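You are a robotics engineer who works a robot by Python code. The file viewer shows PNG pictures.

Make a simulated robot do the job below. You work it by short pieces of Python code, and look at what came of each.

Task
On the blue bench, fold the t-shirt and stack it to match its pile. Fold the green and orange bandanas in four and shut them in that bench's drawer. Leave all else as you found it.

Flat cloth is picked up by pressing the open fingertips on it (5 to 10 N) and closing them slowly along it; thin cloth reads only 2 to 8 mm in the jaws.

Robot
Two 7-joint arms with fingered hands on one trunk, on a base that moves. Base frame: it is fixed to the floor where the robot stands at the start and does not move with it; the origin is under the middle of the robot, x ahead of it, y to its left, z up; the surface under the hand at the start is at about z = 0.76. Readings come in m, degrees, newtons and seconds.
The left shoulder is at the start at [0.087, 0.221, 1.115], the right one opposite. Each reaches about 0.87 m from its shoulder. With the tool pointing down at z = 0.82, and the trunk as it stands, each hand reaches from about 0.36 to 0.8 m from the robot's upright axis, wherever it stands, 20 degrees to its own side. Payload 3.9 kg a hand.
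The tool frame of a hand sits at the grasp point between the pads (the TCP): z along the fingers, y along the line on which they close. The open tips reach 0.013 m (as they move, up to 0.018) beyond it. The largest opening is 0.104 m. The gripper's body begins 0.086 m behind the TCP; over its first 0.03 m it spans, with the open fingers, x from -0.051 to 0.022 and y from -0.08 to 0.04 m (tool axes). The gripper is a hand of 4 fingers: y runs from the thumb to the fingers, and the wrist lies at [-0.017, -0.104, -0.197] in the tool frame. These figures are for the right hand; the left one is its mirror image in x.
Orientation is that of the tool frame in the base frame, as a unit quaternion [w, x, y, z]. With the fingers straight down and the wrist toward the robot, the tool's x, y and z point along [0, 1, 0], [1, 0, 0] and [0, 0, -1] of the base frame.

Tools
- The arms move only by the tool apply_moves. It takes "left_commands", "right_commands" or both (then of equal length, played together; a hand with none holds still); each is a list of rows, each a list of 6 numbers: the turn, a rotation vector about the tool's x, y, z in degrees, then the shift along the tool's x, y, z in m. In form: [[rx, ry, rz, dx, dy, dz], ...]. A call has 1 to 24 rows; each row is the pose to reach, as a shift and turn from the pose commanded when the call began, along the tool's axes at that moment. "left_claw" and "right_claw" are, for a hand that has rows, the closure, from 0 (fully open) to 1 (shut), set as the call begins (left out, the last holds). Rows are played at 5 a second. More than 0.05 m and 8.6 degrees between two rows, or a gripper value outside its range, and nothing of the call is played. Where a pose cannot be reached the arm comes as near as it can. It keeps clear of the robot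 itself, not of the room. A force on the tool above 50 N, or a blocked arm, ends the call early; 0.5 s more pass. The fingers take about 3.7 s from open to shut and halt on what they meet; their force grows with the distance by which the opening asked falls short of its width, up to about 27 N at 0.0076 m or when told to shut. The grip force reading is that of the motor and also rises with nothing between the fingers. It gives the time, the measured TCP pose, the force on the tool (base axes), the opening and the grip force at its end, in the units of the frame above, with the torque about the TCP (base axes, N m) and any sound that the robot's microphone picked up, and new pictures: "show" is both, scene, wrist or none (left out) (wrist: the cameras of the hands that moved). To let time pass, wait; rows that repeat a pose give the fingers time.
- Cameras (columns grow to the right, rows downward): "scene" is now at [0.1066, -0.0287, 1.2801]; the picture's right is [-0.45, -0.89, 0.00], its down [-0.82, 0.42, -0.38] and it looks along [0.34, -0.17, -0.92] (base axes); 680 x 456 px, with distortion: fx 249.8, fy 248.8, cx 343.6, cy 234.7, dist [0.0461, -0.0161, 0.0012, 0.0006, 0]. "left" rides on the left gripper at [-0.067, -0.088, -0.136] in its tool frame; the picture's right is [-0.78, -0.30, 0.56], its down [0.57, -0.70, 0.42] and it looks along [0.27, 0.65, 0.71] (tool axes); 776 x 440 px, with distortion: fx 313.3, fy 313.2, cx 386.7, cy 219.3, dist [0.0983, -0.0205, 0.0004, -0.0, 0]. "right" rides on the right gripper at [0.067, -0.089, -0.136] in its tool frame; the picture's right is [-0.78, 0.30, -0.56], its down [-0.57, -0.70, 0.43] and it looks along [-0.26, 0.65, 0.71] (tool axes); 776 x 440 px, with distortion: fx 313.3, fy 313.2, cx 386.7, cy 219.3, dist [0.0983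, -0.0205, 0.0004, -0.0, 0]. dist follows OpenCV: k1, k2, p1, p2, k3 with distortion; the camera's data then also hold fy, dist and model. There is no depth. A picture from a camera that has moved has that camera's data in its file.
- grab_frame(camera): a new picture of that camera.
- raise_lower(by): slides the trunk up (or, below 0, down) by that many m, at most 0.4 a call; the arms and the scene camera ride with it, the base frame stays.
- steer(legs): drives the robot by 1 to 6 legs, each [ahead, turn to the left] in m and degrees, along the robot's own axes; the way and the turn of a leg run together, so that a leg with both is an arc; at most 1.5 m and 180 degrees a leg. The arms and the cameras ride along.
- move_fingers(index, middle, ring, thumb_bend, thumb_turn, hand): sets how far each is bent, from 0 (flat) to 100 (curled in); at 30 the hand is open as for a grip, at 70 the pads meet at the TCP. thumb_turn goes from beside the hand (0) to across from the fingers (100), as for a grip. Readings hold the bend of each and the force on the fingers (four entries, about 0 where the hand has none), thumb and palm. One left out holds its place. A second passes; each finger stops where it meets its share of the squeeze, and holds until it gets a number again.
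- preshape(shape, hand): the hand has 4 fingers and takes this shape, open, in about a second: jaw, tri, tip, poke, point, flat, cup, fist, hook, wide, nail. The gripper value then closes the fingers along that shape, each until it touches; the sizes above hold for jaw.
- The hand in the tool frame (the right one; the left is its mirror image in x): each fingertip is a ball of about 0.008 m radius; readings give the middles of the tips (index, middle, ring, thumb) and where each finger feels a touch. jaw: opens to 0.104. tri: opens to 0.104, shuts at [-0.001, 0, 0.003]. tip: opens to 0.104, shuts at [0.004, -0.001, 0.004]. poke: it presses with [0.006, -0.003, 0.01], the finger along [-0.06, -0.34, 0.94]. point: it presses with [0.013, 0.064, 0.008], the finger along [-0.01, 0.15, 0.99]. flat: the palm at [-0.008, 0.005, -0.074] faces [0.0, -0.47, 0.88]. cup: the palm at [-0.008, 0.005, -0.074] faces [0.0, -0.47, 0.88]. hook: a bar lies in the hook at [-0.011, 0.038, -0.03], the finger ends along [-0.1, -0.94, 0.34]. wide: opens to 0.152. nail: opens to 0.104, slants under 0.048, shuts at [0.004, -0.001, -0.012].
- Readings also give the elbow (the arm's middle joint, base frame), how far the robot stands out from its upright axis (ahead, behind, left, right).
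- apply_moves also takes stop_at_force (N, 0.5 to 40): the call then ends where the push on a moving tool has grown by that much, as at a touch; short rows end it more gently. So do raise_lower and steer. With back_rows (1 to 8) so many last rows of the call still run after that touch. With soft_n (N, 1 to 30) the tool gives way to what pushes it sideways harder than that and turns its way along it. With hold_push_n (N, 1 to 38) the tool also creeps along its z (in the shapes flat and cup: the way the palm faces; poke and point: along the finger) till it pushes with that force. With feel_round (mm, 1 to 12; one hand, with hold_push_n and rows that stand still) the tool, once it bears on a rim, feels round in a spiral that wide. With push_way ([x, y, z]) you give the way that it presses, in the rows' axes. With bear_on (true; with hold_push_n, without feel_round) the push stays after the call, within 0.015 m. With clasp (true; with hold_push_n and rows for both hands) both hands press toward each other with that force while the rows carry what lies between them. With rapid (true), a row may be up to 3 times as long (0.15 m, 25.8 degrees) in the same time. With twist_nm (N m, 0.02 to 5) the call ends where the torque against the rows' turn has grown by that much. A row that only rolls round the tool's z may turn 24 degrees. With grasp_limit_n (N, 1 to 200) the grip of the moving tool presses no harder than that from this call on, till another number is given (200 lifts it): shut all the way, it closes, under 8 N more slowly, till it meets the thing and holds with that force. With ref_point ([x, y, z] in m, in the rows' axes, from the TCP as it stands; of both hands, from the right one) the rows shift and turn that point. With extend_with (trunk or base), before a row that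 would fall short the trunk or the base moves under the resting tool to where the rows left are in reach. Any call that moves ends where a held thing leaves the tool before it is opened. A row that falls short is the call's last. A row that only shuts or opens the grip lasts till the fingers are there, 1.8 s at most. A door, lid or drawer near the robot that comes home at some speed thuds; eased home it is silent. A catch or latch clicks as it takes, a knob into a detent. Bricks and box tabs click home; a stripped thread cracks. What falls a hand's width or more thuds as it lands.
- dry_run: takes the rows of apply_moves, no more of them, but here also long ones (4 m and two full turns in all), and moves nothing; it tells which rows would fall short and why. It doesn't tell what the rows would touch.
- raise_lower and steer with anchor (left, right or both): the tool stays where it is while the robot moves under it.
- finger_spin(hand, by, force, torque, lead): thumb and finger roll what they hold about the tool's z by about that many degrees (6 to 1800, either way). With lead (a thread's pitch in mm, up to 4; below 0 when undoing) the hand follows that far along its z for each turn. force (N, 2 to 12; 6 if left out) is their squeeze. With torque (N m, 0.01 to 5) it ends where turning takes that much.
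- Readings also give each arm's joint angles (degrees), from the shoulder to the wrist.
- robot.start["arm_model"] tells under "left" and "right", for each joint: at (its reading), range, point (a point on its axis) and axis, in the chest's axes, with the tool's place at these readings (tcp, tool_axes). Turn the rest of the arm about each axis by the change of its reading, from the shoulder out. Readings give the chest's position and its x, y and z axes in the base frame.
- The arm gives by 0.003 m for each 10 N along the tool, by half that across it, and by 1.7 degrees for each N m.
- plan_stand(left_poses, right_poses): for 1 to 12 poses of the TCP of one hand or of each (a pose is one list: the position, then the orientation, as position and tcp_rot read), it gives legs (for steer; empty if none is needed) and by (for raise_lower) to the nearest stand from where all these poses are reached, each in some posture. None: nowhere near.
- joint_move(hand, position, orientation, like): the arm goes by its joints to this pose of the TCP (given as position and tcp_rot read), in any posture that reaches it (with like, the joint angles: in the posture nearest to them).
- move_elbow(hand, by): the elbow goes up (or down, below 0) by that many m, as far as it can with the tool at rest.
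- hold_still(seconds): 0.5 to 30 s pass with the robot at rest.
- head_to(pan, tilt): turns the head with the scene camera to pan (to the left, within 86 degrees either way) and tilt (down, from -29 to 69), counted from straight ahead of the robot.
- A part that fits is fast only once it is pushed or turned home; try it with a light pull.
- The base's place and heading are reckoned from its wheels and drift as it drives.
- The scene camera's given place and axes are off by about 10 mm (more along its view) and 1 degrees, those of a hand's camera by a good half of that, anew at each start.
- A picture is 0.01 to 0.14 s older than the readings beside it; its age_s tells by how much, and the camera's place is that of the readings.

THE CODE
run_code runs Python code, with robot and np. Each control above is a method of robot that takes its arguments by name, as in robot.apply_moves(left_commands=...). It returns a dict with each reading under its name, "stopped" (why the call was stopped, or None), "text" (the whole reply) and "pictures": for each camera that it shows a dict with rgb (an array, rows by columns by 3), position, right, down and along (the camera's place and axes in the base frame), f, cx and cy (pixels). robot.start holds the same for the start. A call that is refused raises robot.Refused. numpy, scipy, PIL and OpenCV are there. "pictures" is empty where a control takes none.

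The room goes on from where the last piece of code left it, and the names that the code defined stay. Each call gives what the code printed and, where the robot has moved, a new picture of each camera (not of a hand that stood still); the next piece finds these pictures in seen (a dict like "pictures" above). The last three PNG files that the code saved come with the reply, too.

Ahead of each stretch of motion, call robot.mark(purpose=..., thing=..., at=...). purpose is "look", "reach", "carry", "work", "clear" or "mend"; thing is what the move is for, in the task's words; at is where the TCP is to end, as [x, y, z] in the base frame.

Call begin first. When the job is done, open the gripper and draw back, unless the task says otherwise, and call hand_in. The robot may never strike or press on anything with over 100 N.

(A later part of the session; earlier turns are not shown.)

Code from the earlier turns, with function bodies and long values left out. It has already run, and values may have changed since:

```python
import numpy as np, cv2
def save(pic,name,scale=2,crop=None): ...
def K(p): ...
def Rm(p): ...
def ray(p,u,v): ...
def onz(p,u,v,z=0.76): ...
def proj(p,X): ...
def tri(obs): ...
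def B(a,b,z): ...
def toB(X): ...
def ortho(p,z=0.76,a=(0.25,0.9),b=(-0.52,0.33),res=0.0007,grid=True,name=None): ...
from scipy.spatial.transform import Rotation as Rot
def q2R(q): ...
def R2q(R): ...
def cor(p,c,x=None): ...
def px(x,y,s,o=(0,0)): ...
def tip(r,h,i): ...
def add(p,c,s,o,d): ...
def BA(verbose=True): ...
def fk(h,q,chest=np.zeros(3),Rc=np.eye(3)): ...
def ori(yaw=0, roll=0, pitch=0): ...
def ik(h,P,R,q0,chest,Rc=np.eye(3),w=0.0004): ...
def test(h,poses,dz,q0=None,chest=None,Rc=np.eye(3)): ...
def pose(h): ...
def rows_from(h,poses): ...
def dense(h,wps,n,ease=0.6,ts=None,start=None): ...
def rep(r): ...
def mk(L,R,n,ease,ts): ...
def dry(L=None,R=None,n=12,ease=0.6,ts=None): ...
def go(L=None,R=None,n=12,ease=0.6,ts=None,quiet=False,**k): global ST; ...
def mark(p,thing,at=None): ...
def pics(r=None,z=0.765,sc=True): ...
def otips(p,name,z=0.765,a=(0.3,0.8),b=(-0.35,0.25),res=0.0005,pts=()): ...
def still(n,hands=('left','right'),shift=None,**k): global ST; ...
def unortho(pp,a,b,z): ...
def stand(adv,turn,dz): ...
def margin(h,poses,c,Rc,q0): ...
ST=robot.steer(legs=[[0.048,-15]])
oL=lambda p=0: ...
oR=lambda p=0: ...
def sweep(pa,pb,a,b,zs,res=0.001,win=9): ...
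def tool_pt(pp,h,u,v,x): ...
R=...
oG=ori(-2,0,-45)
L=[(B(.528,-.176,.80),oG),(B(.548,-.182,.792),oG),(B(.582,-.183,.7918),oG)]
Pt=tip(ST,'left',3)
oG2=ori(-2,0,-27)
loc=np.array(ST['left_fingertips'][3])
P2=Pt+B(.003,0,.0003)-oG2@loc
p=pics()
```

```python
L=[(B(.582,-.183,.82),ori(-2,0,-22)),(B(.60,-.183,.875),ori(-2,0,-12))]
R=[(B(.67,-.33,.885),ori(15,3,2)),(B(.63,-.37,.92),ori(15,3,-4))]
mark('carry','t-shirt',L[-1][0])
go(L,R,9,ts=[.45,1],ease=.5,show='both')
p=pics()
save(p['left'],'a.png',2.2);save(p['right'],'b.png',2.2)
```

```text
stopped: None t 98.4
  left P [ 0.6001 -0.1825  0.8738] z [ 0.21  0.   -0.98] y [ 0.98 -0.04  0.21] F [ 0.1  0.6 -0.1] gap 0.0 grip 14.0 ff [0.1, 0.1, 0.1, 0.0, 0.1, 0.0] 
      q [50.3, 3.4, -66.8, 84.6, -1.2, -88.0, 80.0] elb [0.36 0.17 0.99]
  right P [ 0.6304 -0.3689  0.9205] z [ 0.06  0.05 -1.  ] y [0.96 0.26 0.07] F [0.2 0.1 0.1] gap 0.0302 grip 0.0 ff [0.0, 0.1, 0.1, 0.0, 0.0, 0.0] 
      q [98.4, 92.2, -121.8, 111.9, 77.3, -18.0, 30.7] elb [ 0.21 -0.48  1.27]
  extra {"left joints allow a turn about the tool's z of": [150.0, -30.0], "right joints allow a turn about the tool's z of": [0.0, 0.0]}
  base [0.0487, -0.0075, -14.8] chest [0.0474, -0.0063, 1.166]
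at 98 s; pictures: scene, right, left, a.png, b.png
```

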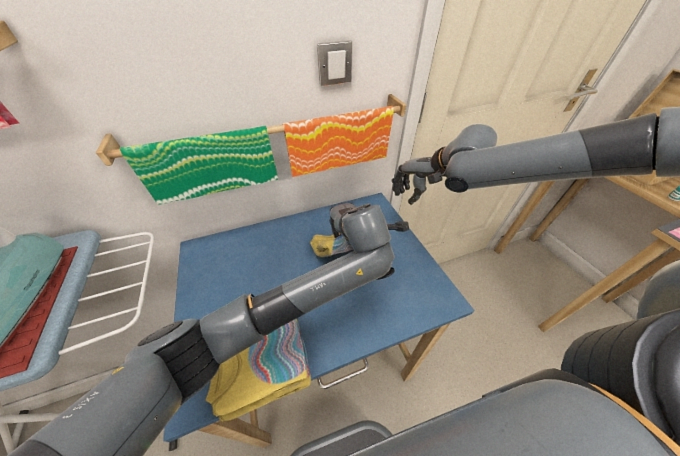

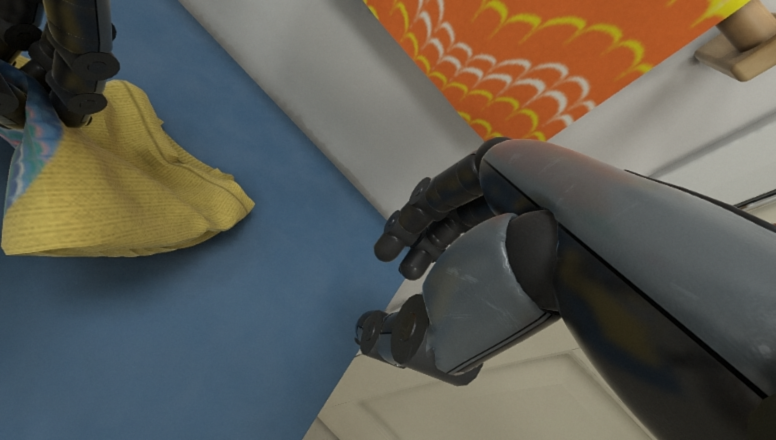

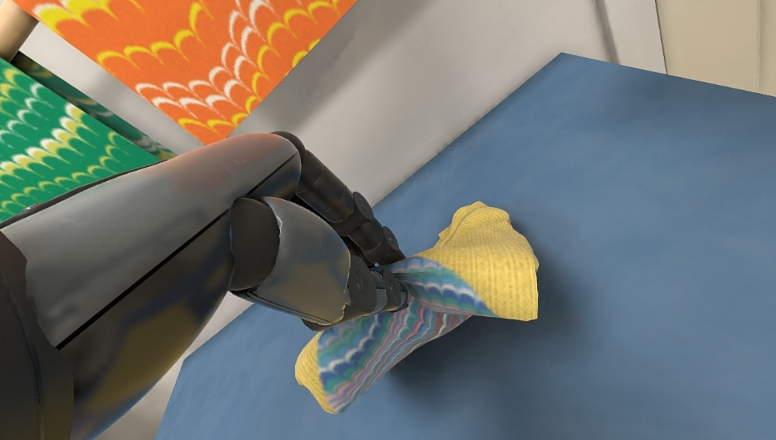

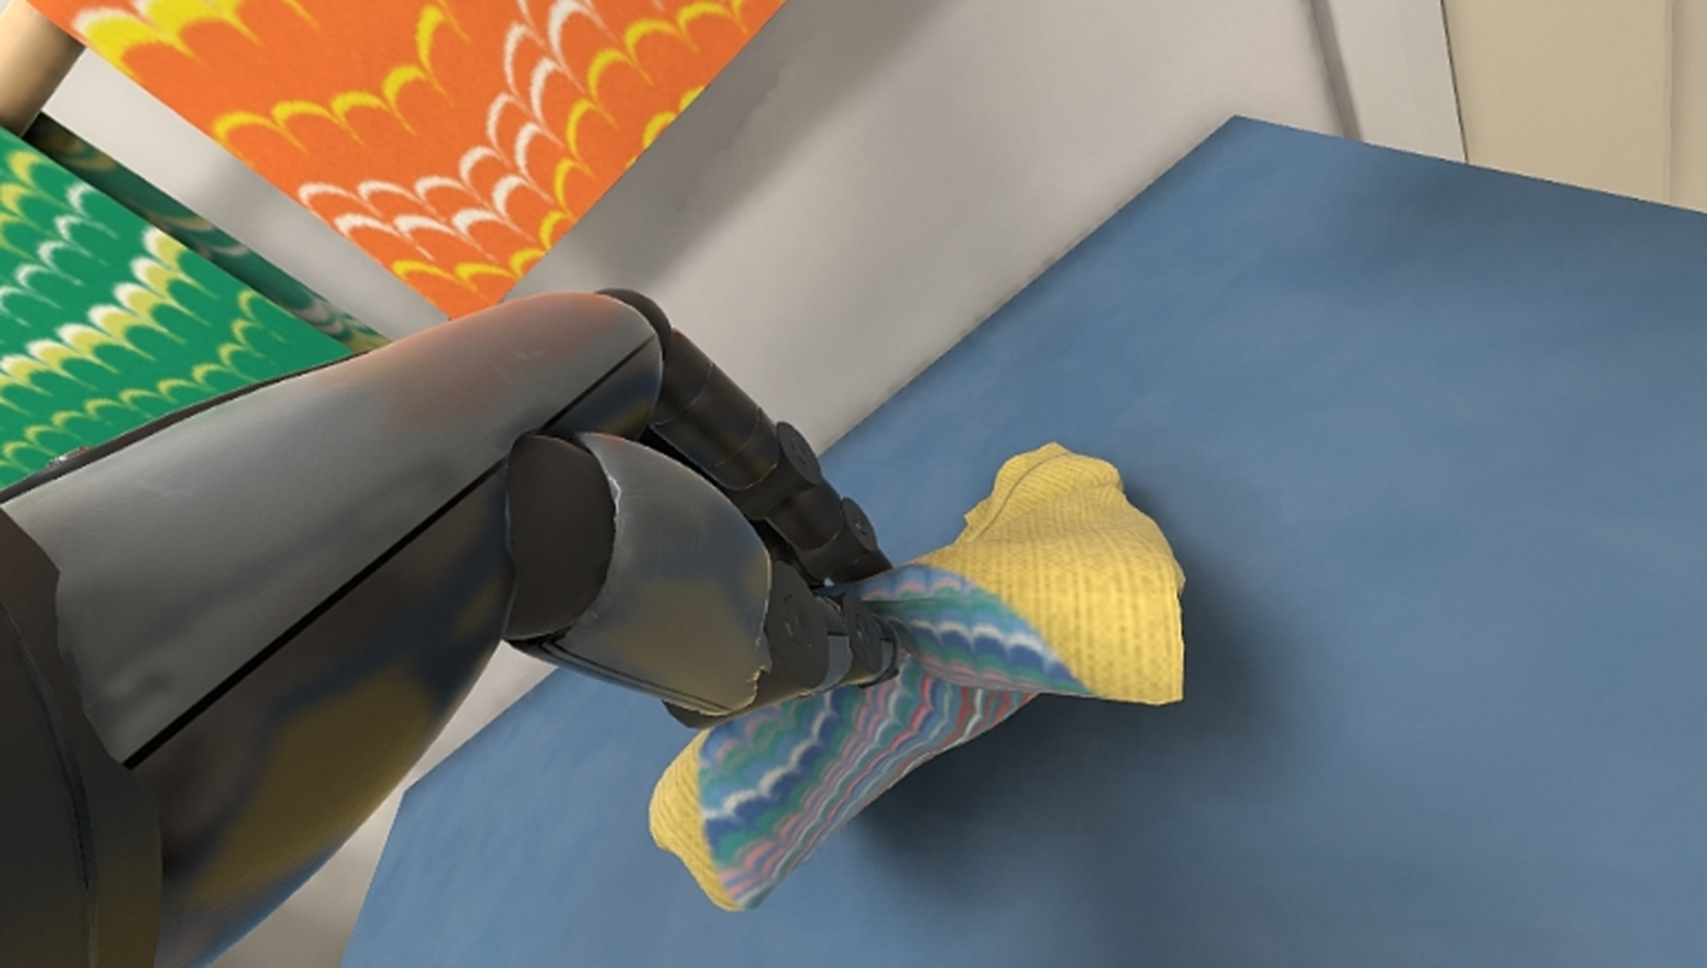

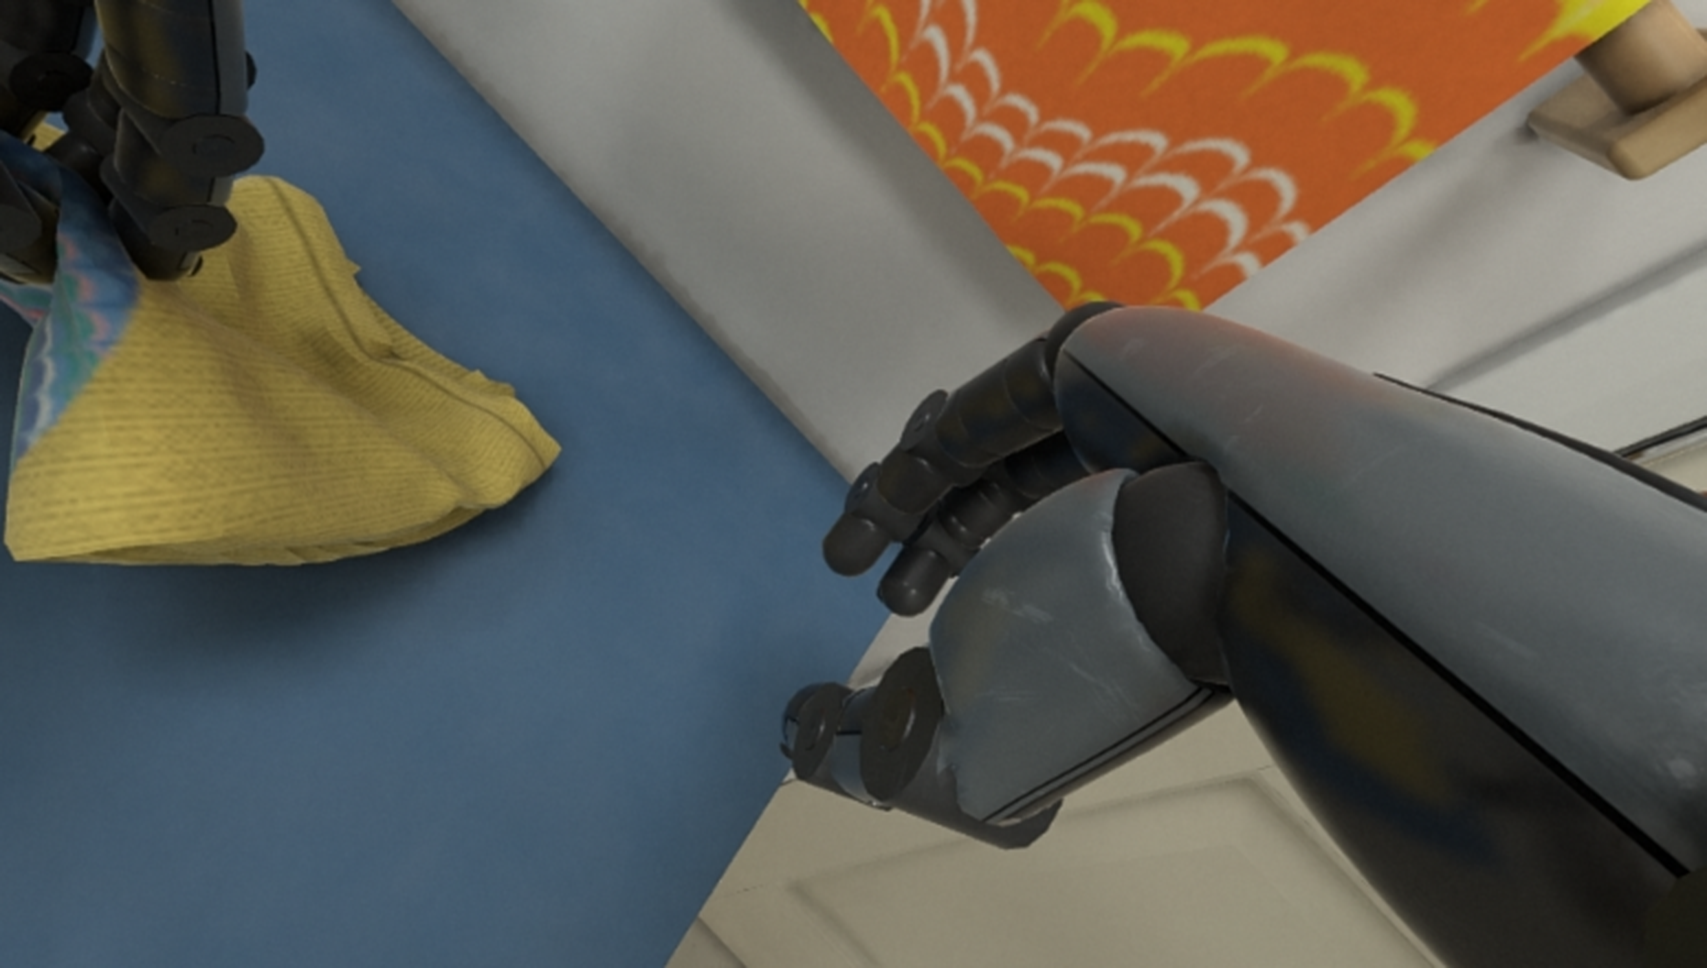

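```python
L=[(B(.625,-.18,.945),ori(-4,0,-3)),(B(.605,-.10,1.0),ori(-22)),(B(.51,.11,1.012),ori(-64)),(B(.408,.228,.997),ori(-90))]
dry(L,None,24,ts=[.18,.38,.7,1],ease=.5)
mark('carry','t-shirt',L[-1][0])
go(L,None,24,ts=[.18,.38,.7,1],ease=.5,show='both')
p=pics()
otips(p['scene'],'a.png',z=.797,a=(.25,.6),b=(-.1,.35),res=.0004)
save(p['left'],'b.png',2.2);save(p['scene'],'c.png',3,(60,150,420,456))
```

```text
every row is in reach
left fingertips at the last pose, as now bent (base frame): [[0.436, 0.134, 0.991], [0.454, 0.133, 0.991], [0.472, 0.133, 0.995], [0.446, 0.148, 0.992]]
stopped: None t 104.0
  left P [0.4062 0.2281 0.9965] z [ 0. -0. -1.] y [ 0.01 -1.    0.  ] F [ 0.1  0.2 -0.2] gap 0.0 grip 13.9 ff [0.0, 0.0, 0.0, 0.0, 0.1, 0.1] 
      q [-4.8, 56.8, 23.8, 142.7, 107.6, -97.9, -36.5] elb [0.15 0.47 1.02]
  right P [ 0.6307 -0.3687  0.9211] z [ 0.06  0.05 -1.  ] y [0.96 0.26 0.07] F [0.3 0.2 0.2] gap 0.0302 grip 0.1 ff [0.0, 0.0, 0.0, 0.1, 0.0, 0.0] 
      q [98.5, 92.2, -121.7, 111.7, 77.9, -18.1, 30.2] elb [ 0.21 -0.48  1.27]
  extra {"left joints allow a turn about the tool's z of": [150.0, 0.0]}
  base [0.0487, -0.0075, -14.8] chest [0.0472, -0.006, 1.1655]
at 104 s; pictures: scene, left, a.png, b.png, c.png
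```

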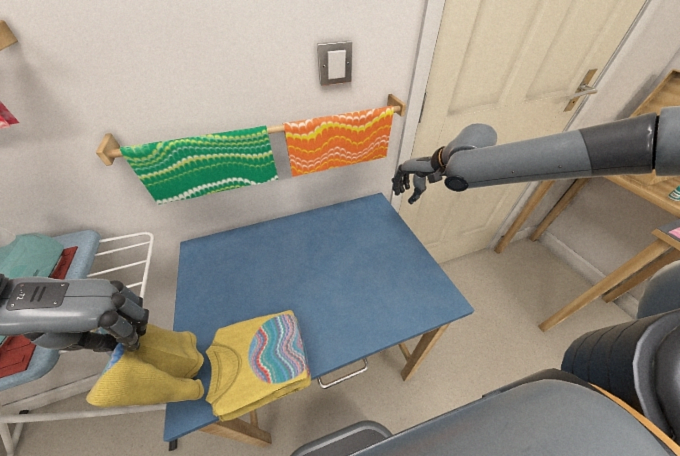

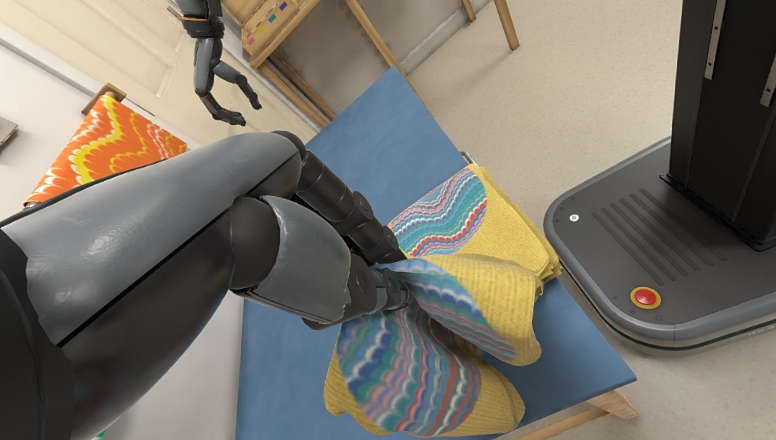

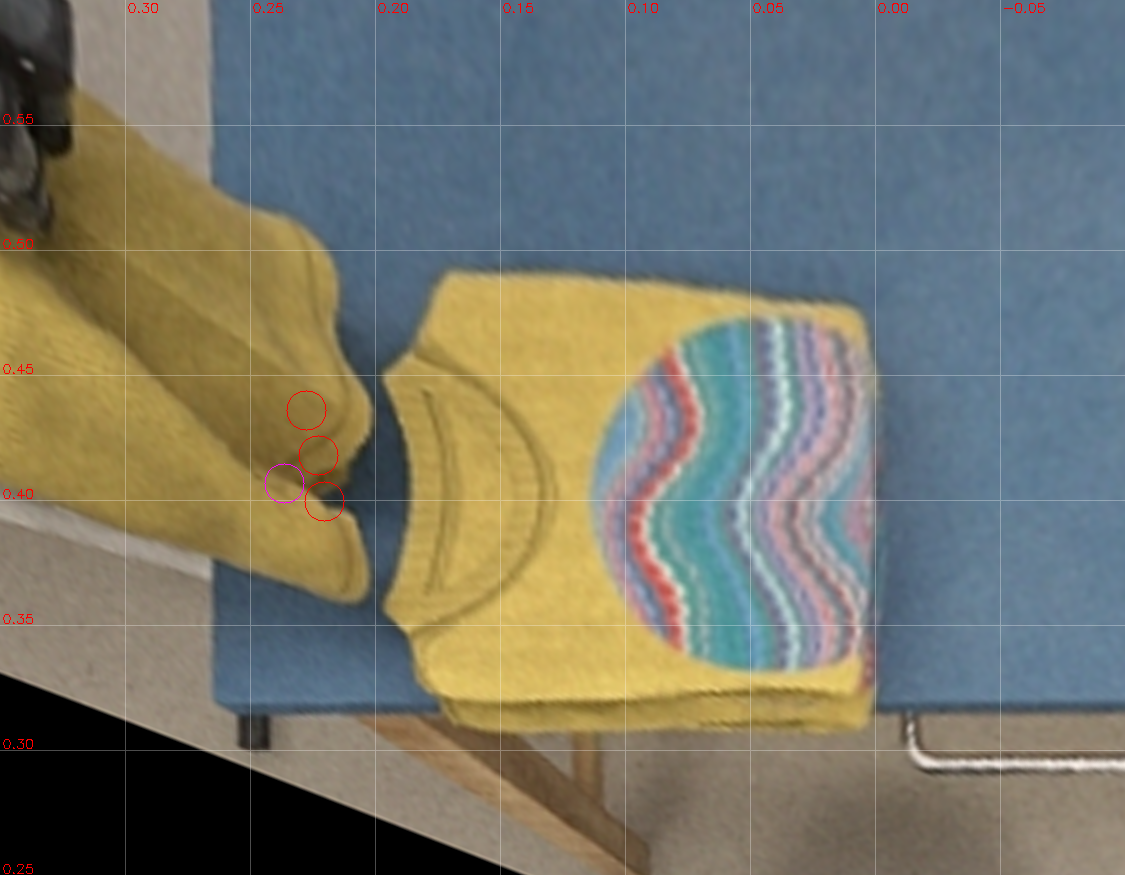

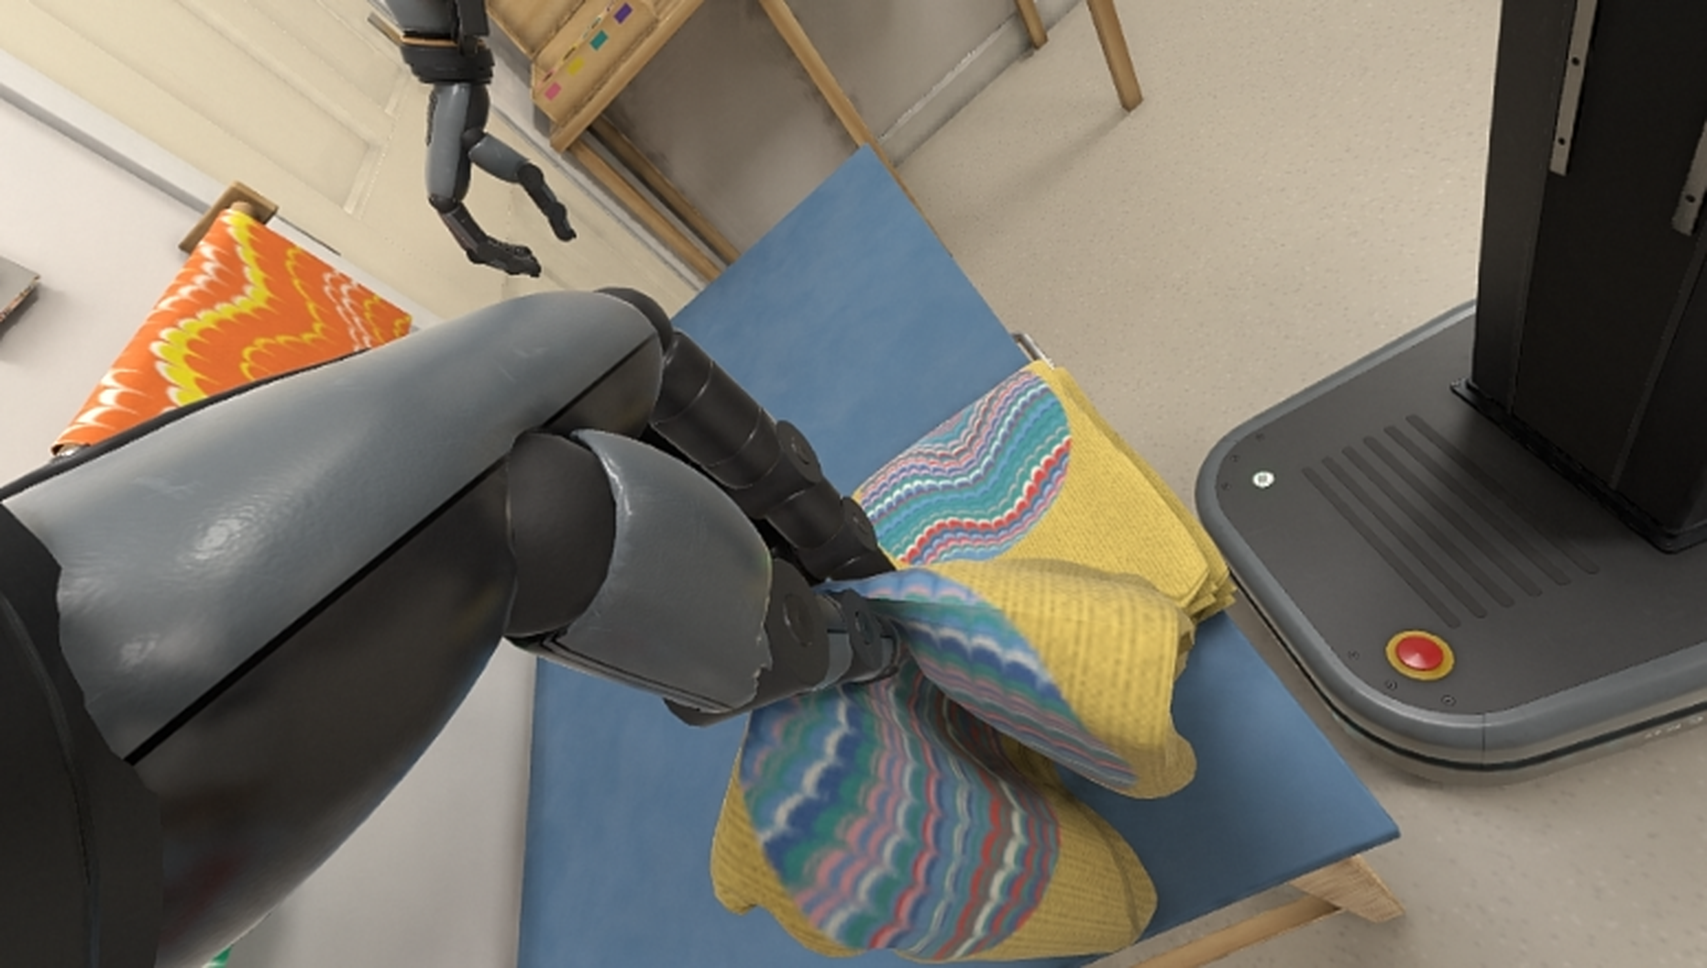

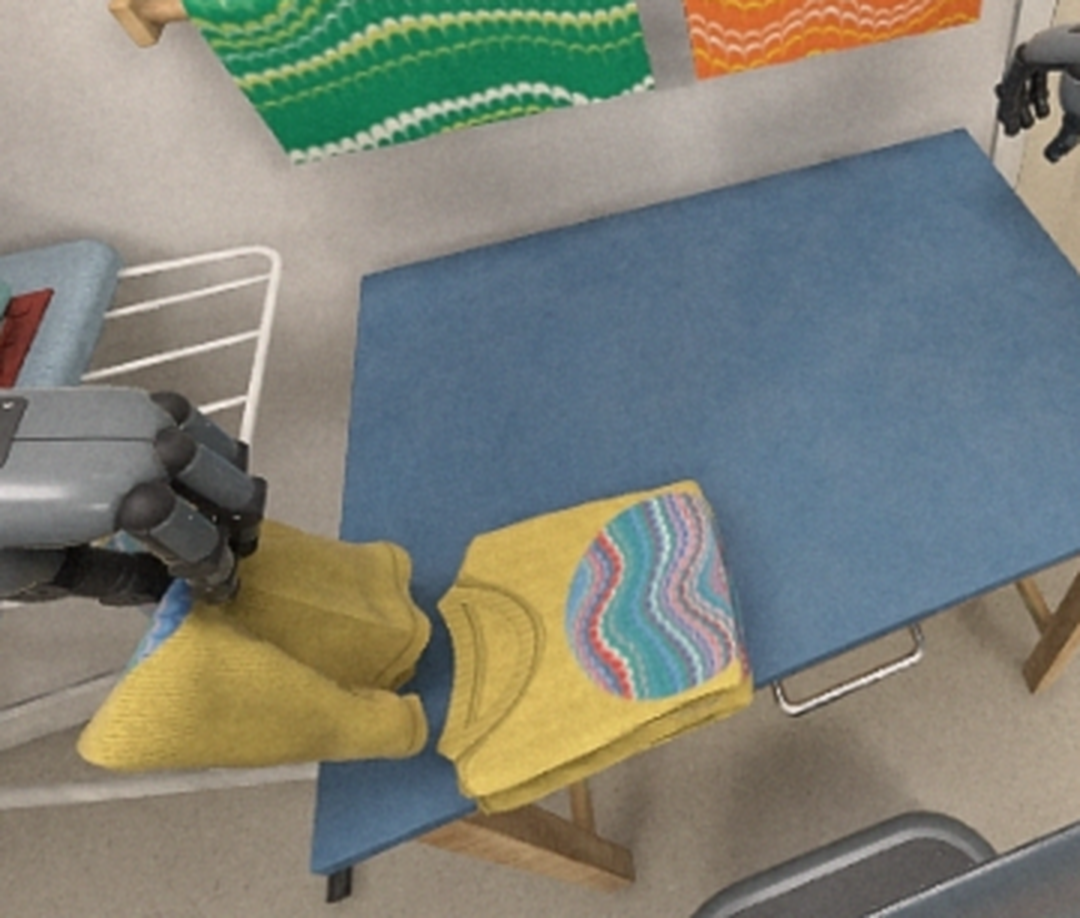

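```python
rep(ST)
g={c:cor(robot.grab_frame(camera=c)['pictures'][c],c) for c in ('scene','left','right')}
save(g['scene'],'a.png',6,(70,260,330,440));save(g['left'],'b.png',3,(280,200,600,440));save(g['right'],'c.png',2)
```

```text
stopped: None t 104.0
  left P [0.4062 0.2281 0.9965] z [ 0. -0. -1.] y [ 0.01 -1.    0.  ] F [ 0.1  0.2 -0.2] gap 0.0 grip 13.9 ff [0.0, 0.0, 0.0, 0.0, 0.1, 0.1] 
      q [-4.8, 56.8, 23.8, 142.7, 107.6, -97.9, -36.5] elb [0.15 0.47 1.02]
  right P [ 0.6307 -0.3687  0.9211] z [ 0.06  0.05 -1.  ] y [0.96 0.26 0.07] F [0.3 0.2 0.2] gap 0.0302 grip 0.1 ff [0.0, 0.0, 0.0, 0.1, 0.0, 0.0] 
      q [98.5, 92.2, -121.7, 111.7, 77.9, -18.1, 30.2] elb [ 0.21 -0.48  1.27]
  extra {"left joints allow a turn about the tool's z of": [150.0, 0.0]}
  base [0.0487, -0.0075, -14.8] chest [0.0472, -0.006, 1.1655]
at 106 s; pictures: a.png, b.png, c.png
```

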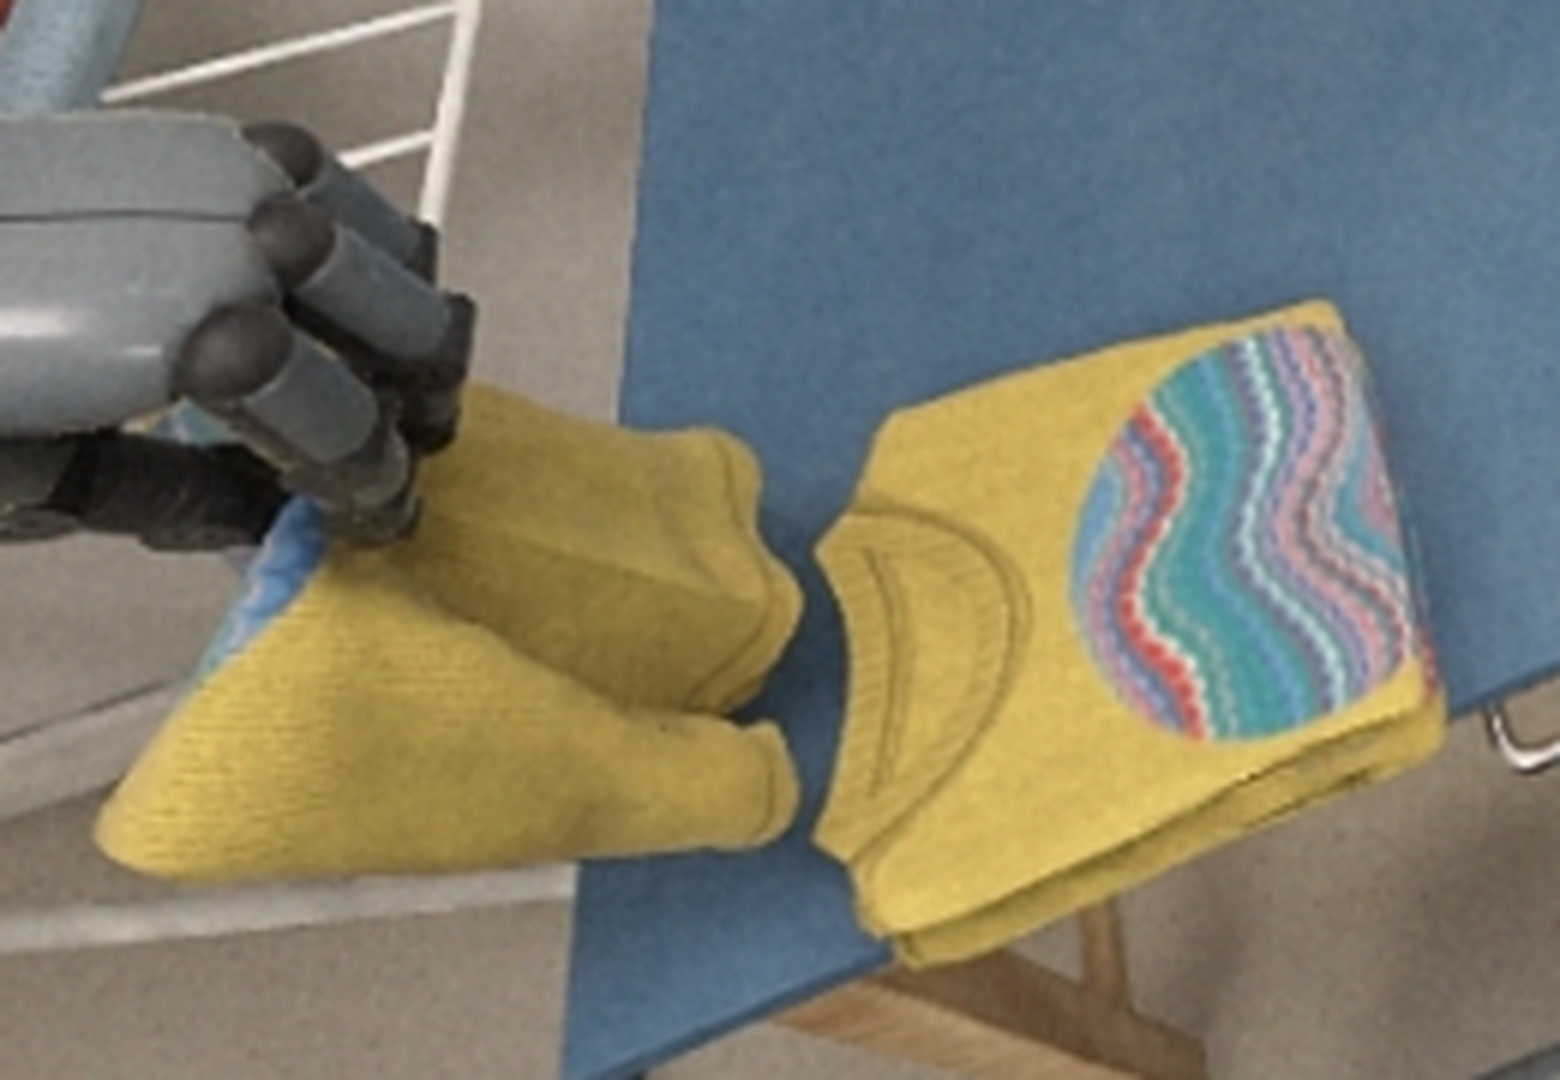

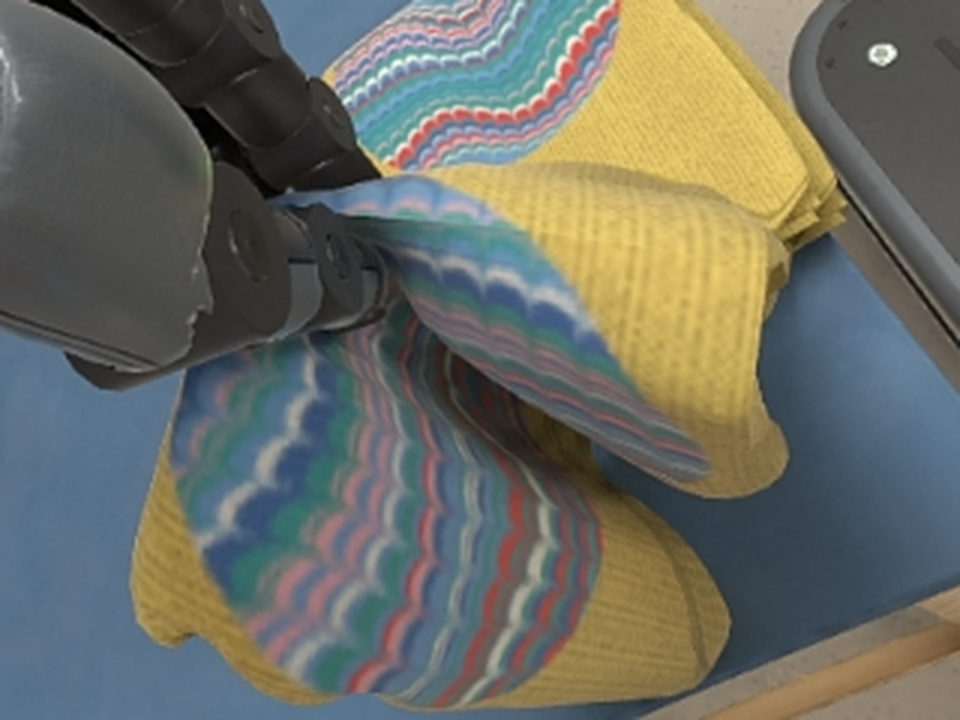

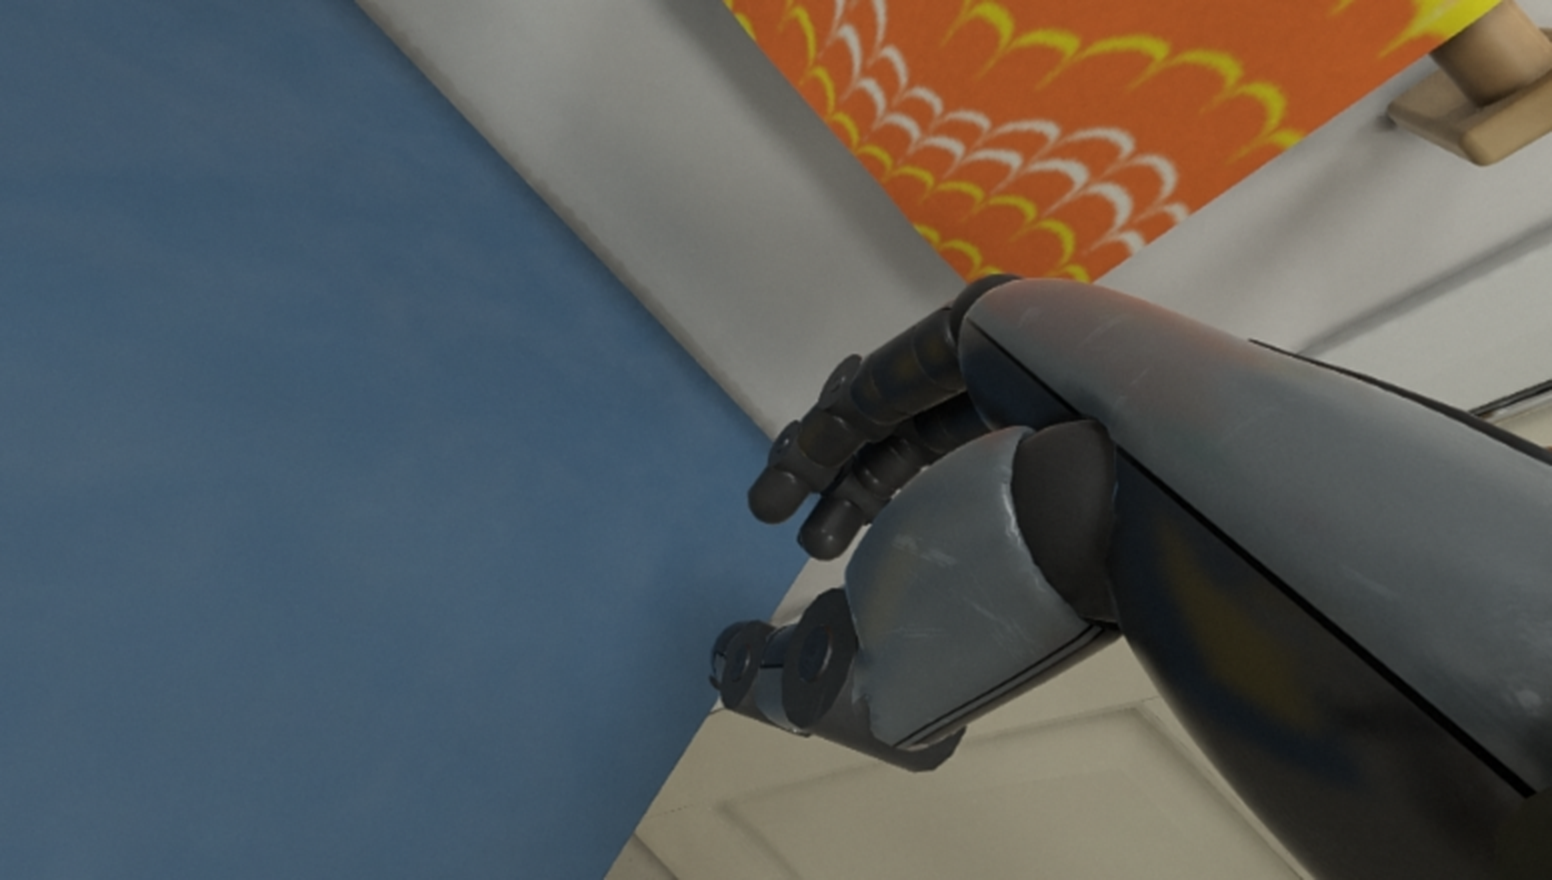

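```python
L=[(B(.403,.212,.968),ori(-90,4)),(B(.403,.140,.918),ori(-90,19)),(B(.403,.072,.866),ori(-90,34))]
dry(L,None,14,ts=[.22,.6,1],ease=.4)
mark('carry','t-shirt',B(.403,.012,.825))
go(L,None,14,ts=[.22,.6,1],ease=.4,show='both')
p=pics()
save(p['scene'],'a.png',5,(110,230,400,450));save(p['left'],'b.png',2.2)
```

```text
left hand would fall short: row 11, 12, 13, 14 (row 11: joint 1, 2 at its end (1 is at the shoulder); short by 0.005 m and 1.0 degrees; another posture of the arm reaches the last pose; with extend_with the robot looks for a place from which the rows are in reach)
left fingertips at the last pose, as now bent (base frame): [[0.401, -0.014, 0.858], [0.419, -0.016, 0.859], [0.436, -0.018, 0.864], [0.41, -0.003, 0.867]]
stopped: None t 108.5
  left P [0.4019 0.1044 0.8916] z [ 0.    0.45 -0.89] y [-0.   -0.89 -0.45] F [-1.   0.5  0.4] gap 0.0 grip 13.7 ff [0.0, 0.1, 0.0, 0.0, 0.1, 0.0] 
      q [-66.7, 146.6, 62.3, 139.2, 95.5, -45.5, -3.9] elb [0.31 0.39 1.3 ]
  right P [ 0.6308 -0.3684  0.9207] z [ 0.06  0.05 -1.  ] y [0.96 0.26 0.07] F [0.  0.3 0.4] gap 0.0302 grip 0.0 ff [0.0, 0.1, 0.0, 0.0, 0.0, 0.1] 
      q [98.5, 92.1, -122.0, 111.7, 77.4, -17.8, 30.7] elb [ 0.21 -0.48  1.27]
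  extra {'left hand out of reach, approached as far as the arm can': 'row 11 (row 11: joint 1, 2 at its end (1 is at the shoulder); short by 0.005 m and 1.0 degrees)', "left joints allow a turn about the tool's z of": [0.0, -10.0]}
  base [0.0487, -0.0075, -14.8] chest [0.0474, -0.0059, 1.1664]
at 109 s; pictures: scene, left, a.png, b.png
```

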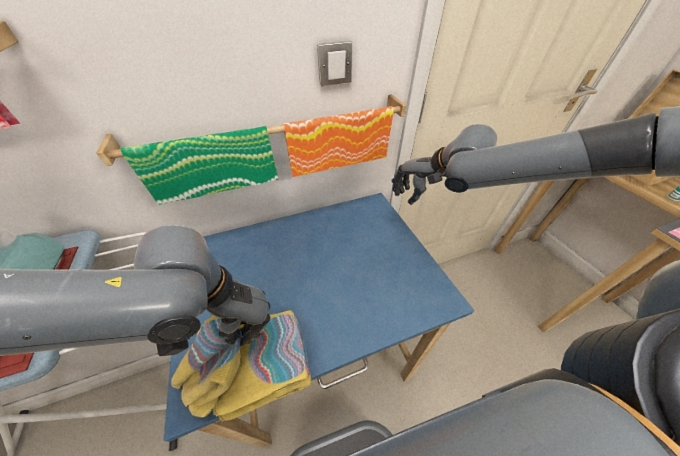

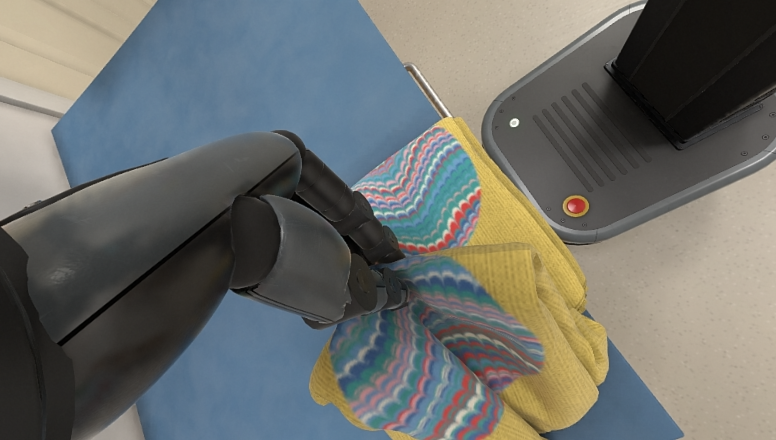

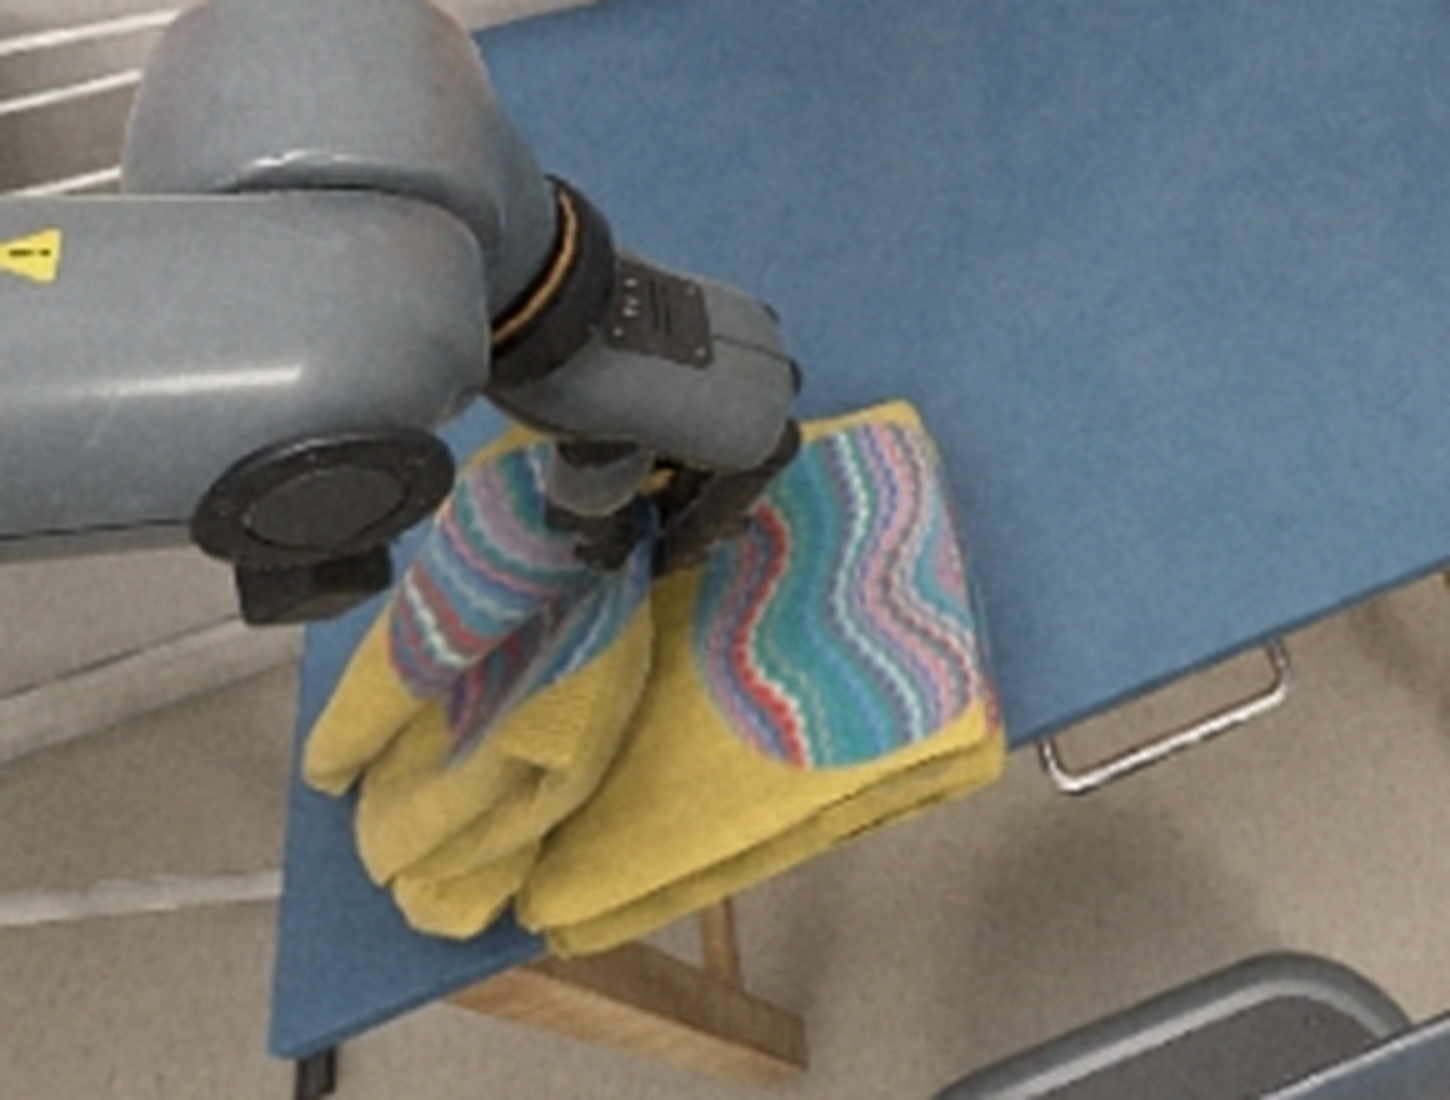

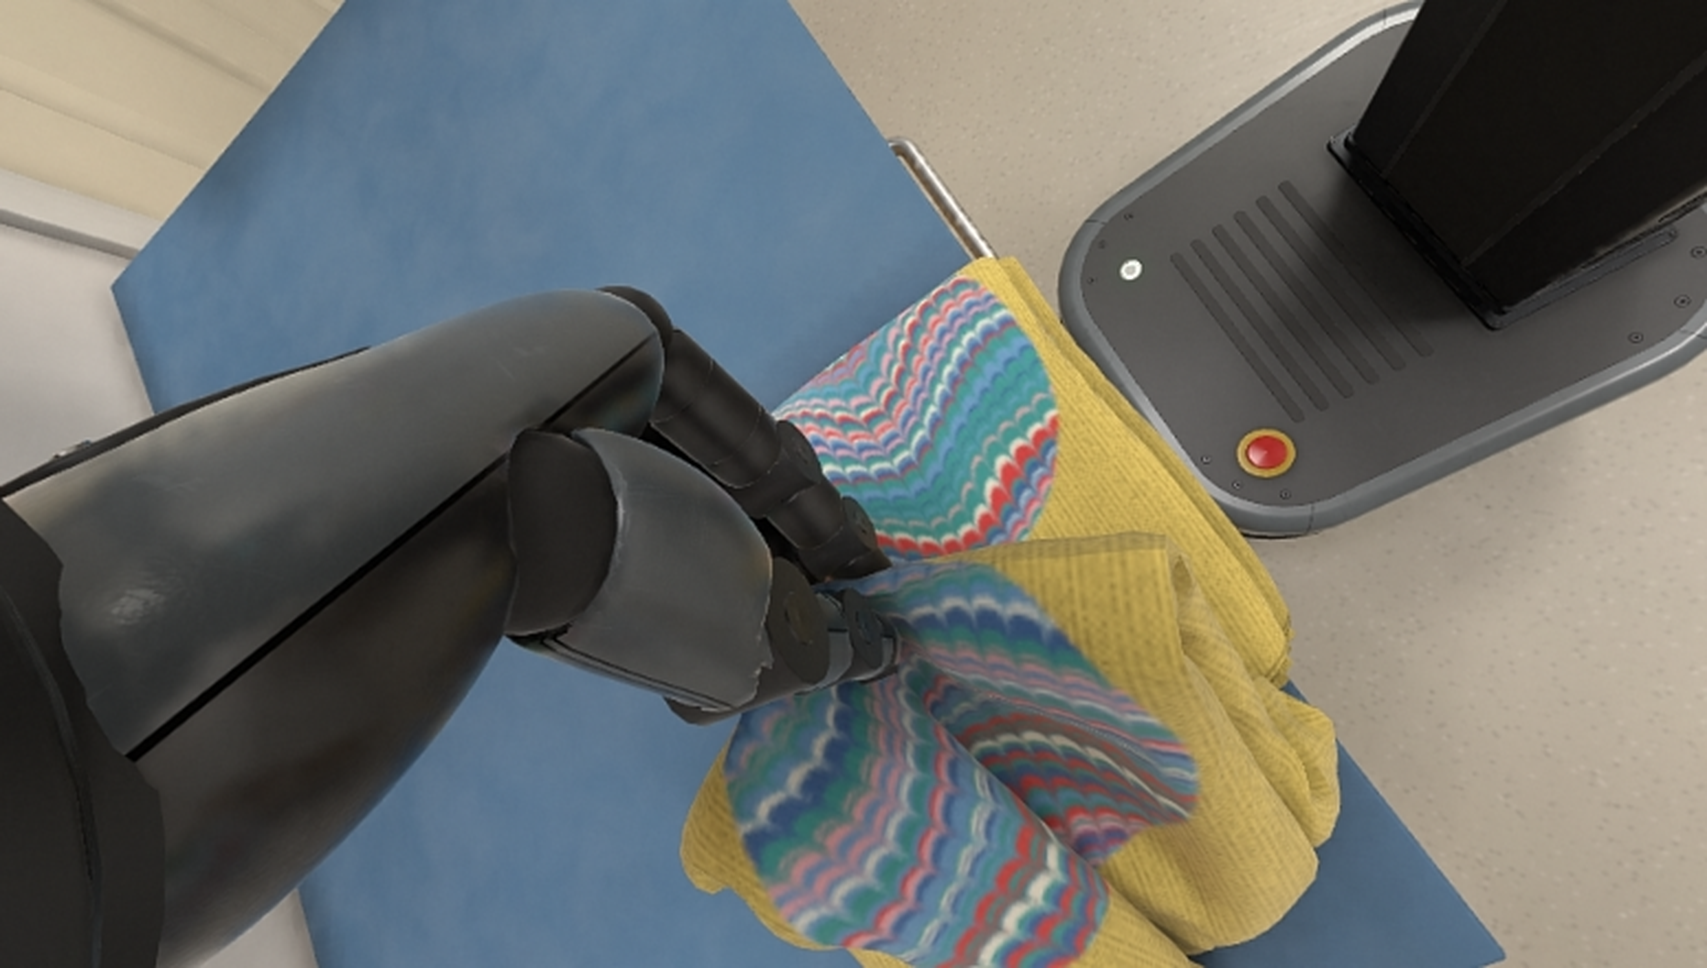

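```python
q0=ST['left_joint angles']
def stand(adv,turn,dz):
    x0,y0,h0=ST['robot x, y, heading'];h0=np.radians(h0);t=np.radians(turn)
    c=np.array(ST['chest position'],float)
    return c+np.array([adv*np.cos(h0+t/2),adv*np.sin(h0+t/2),dz]),Rot.from_euler('z',h0+t).as_matrix()
c,Rc=stand(0,0,0);print(toB(fk('left',q0,c,Rc)[0]))
for adv,turn in ((0,0),(0,-8),(-.03,-15)):
  for dz in (0.1,0,-.1,-.2):
    c,Rc=stand(adv,turn,dz);s=''
    for roll in (0,10,20,30,40):
        q,e,a,pts=ik('left',B(.403,.008,.825),ori(-90,roll),q0,c,Rc,w=0.00002)
        s+=' | %d: e%.3f q1 %d q2 %d q4 %d'%(roll,e,q[0],q[1],q[3])
    print(adv,turn,dz,s)
```

```text
[0.4018 0.1045 0.892 ]
0 0 0.1  | 0: e0.126 q1 -65 q2 146 q4 139 | 10: e0.131 q1 -65 q2 146 q4 139 | 20: e0.135 q1 -65 q2 146 q4 140 | 30: e0.140 q1 -65 q2 146 q4 142 | 40: e0.148 q1 -65 q2 146 q4 143
0 0 0  | 0: e0.051 q1 -65 q2 146 q4 140 | 10: e0.057 q1 -65 q2 146 q4 141 | 20: e0.066 q1 -65 q2 146 q4 143 | 30: e0.077 q1 -65 q2 146 q4 143 | 40: e0.090 q1 -65 q2 146 q4 143
0 0 -0.1  | 0: e0.000 q1 -62 q2 146 q4 139 | 10: e0.009 q1 -65 q2 146 q4 139 | 20: e0.024 q1 -65 q2 146 q4 140 | 30: e0.039 q1 -65 q2 146 q4 141 | 40: e0.055 q1 -65 q2 146 q4 142
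0 0 -0.2  | 0: e0.000 q1 -52 q2 138 q4 137 | 10: e0.000 q1 -47 q2 145 q4 134 | 20: e0.006 q1 -65 q2 146 q4 133 | 30: e0.022 q1 -65 q2 146 q4 134 | 40: e0.039 q1 -65 q2 146 q4 135
0 -8 0.1  | 0: e0.097 q1 -65 q2 146 q4 138 | 10: e0.105 q1 -65 q2 146 q4 137 | 20: e0.108 q1 -65 q2 146 q4 139 | 30: e0.114 q1 -65 q2 146 q4 141 | 40: e0.122 q1 -65 q2 146 q4 142
0 -8 0  | 0: e0.022 q1 -65 q2 146 q4 137 | 10: e0.027 q1 -65 q2 146 q4 140 | 20: e0.038 q1 -65 q2 146 q4 142 | 30: e0.051 q1 -65 q2 146 q4 143 | 40: e0.065 q1 -65 q2 146 q4 143
0 -8 -0.1  | 0: e0.004 q1 -65 q2 134 q4 143 | 10: e0.000 q1 -62 q2 139 q4 143 | 20: e0.000 q1 -63 q2 146 q4 140 | 30: e0.015 q1 -65 q2 146 q4 140 | 40: e0.032 q1 -65 q2 146 q4 140
0 -8 -0.2  | 0: e0.000 q1 -20 q2 134 q4 143 | 10: e0.000 q1 -43 q2 134 q4 141 | 20: e0.000 q1 -43 q2 142 q4 137 | 30: e0.000 q1 -64 q2 146 q4 133 | 40: e0.017 q1 -65 q2 146 q4 134
-0.03 -15 0.1  | 0: e0.079 q1 -65 q2 146 q4 135 | 10: e0.086 q1 -65 q2 146 q4 133 | 20: e0.089 q1 -65 q2 146 q4 135 | 30: e0.095 q1 -65 q2 146 q4 137 | 40: e0.103 q1 -65 q2 146 q4 139
-0.03 -15 0  | 0: e0.007 q1 -65 q2 144 q4 134 | 10: e0.005 q1 -65 q2 146 q4 136 | 20: e0.018 q1 -65 q2 146 q4 138 | 30: e0.032 q1 -65 q2 146 q4 138 | 40: e0.047 q1 -65 q2 146 q4 139
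-0.03 -15 -0.1  | 0: e0.003 q1 -65 q2 125 q4 143 | 10: e0.000 q1 -60 q2 132 q4 143 | 20: e0.000 q1 -58 q2 140 q4 140 | 30: e0.000 q1 -64 q2 146 q4 135 | 40: e0.016 q1 -65 q2 146 q4 135
-0.03 -15 -0.2  | 0: e0.001 q1 -65 q2 116 q4 143 | 10: e0.000 q1 -40 q2 126 q4 141 | 20: e0.000 q1 -42 q2 134 q4 137 | 30: e0.000 q1 -46 q2 142 q4 133 | 40: e0.001 q1 -65 q2 146 q4 128
at 109 s; pictures: none, as the robot has not moved
```

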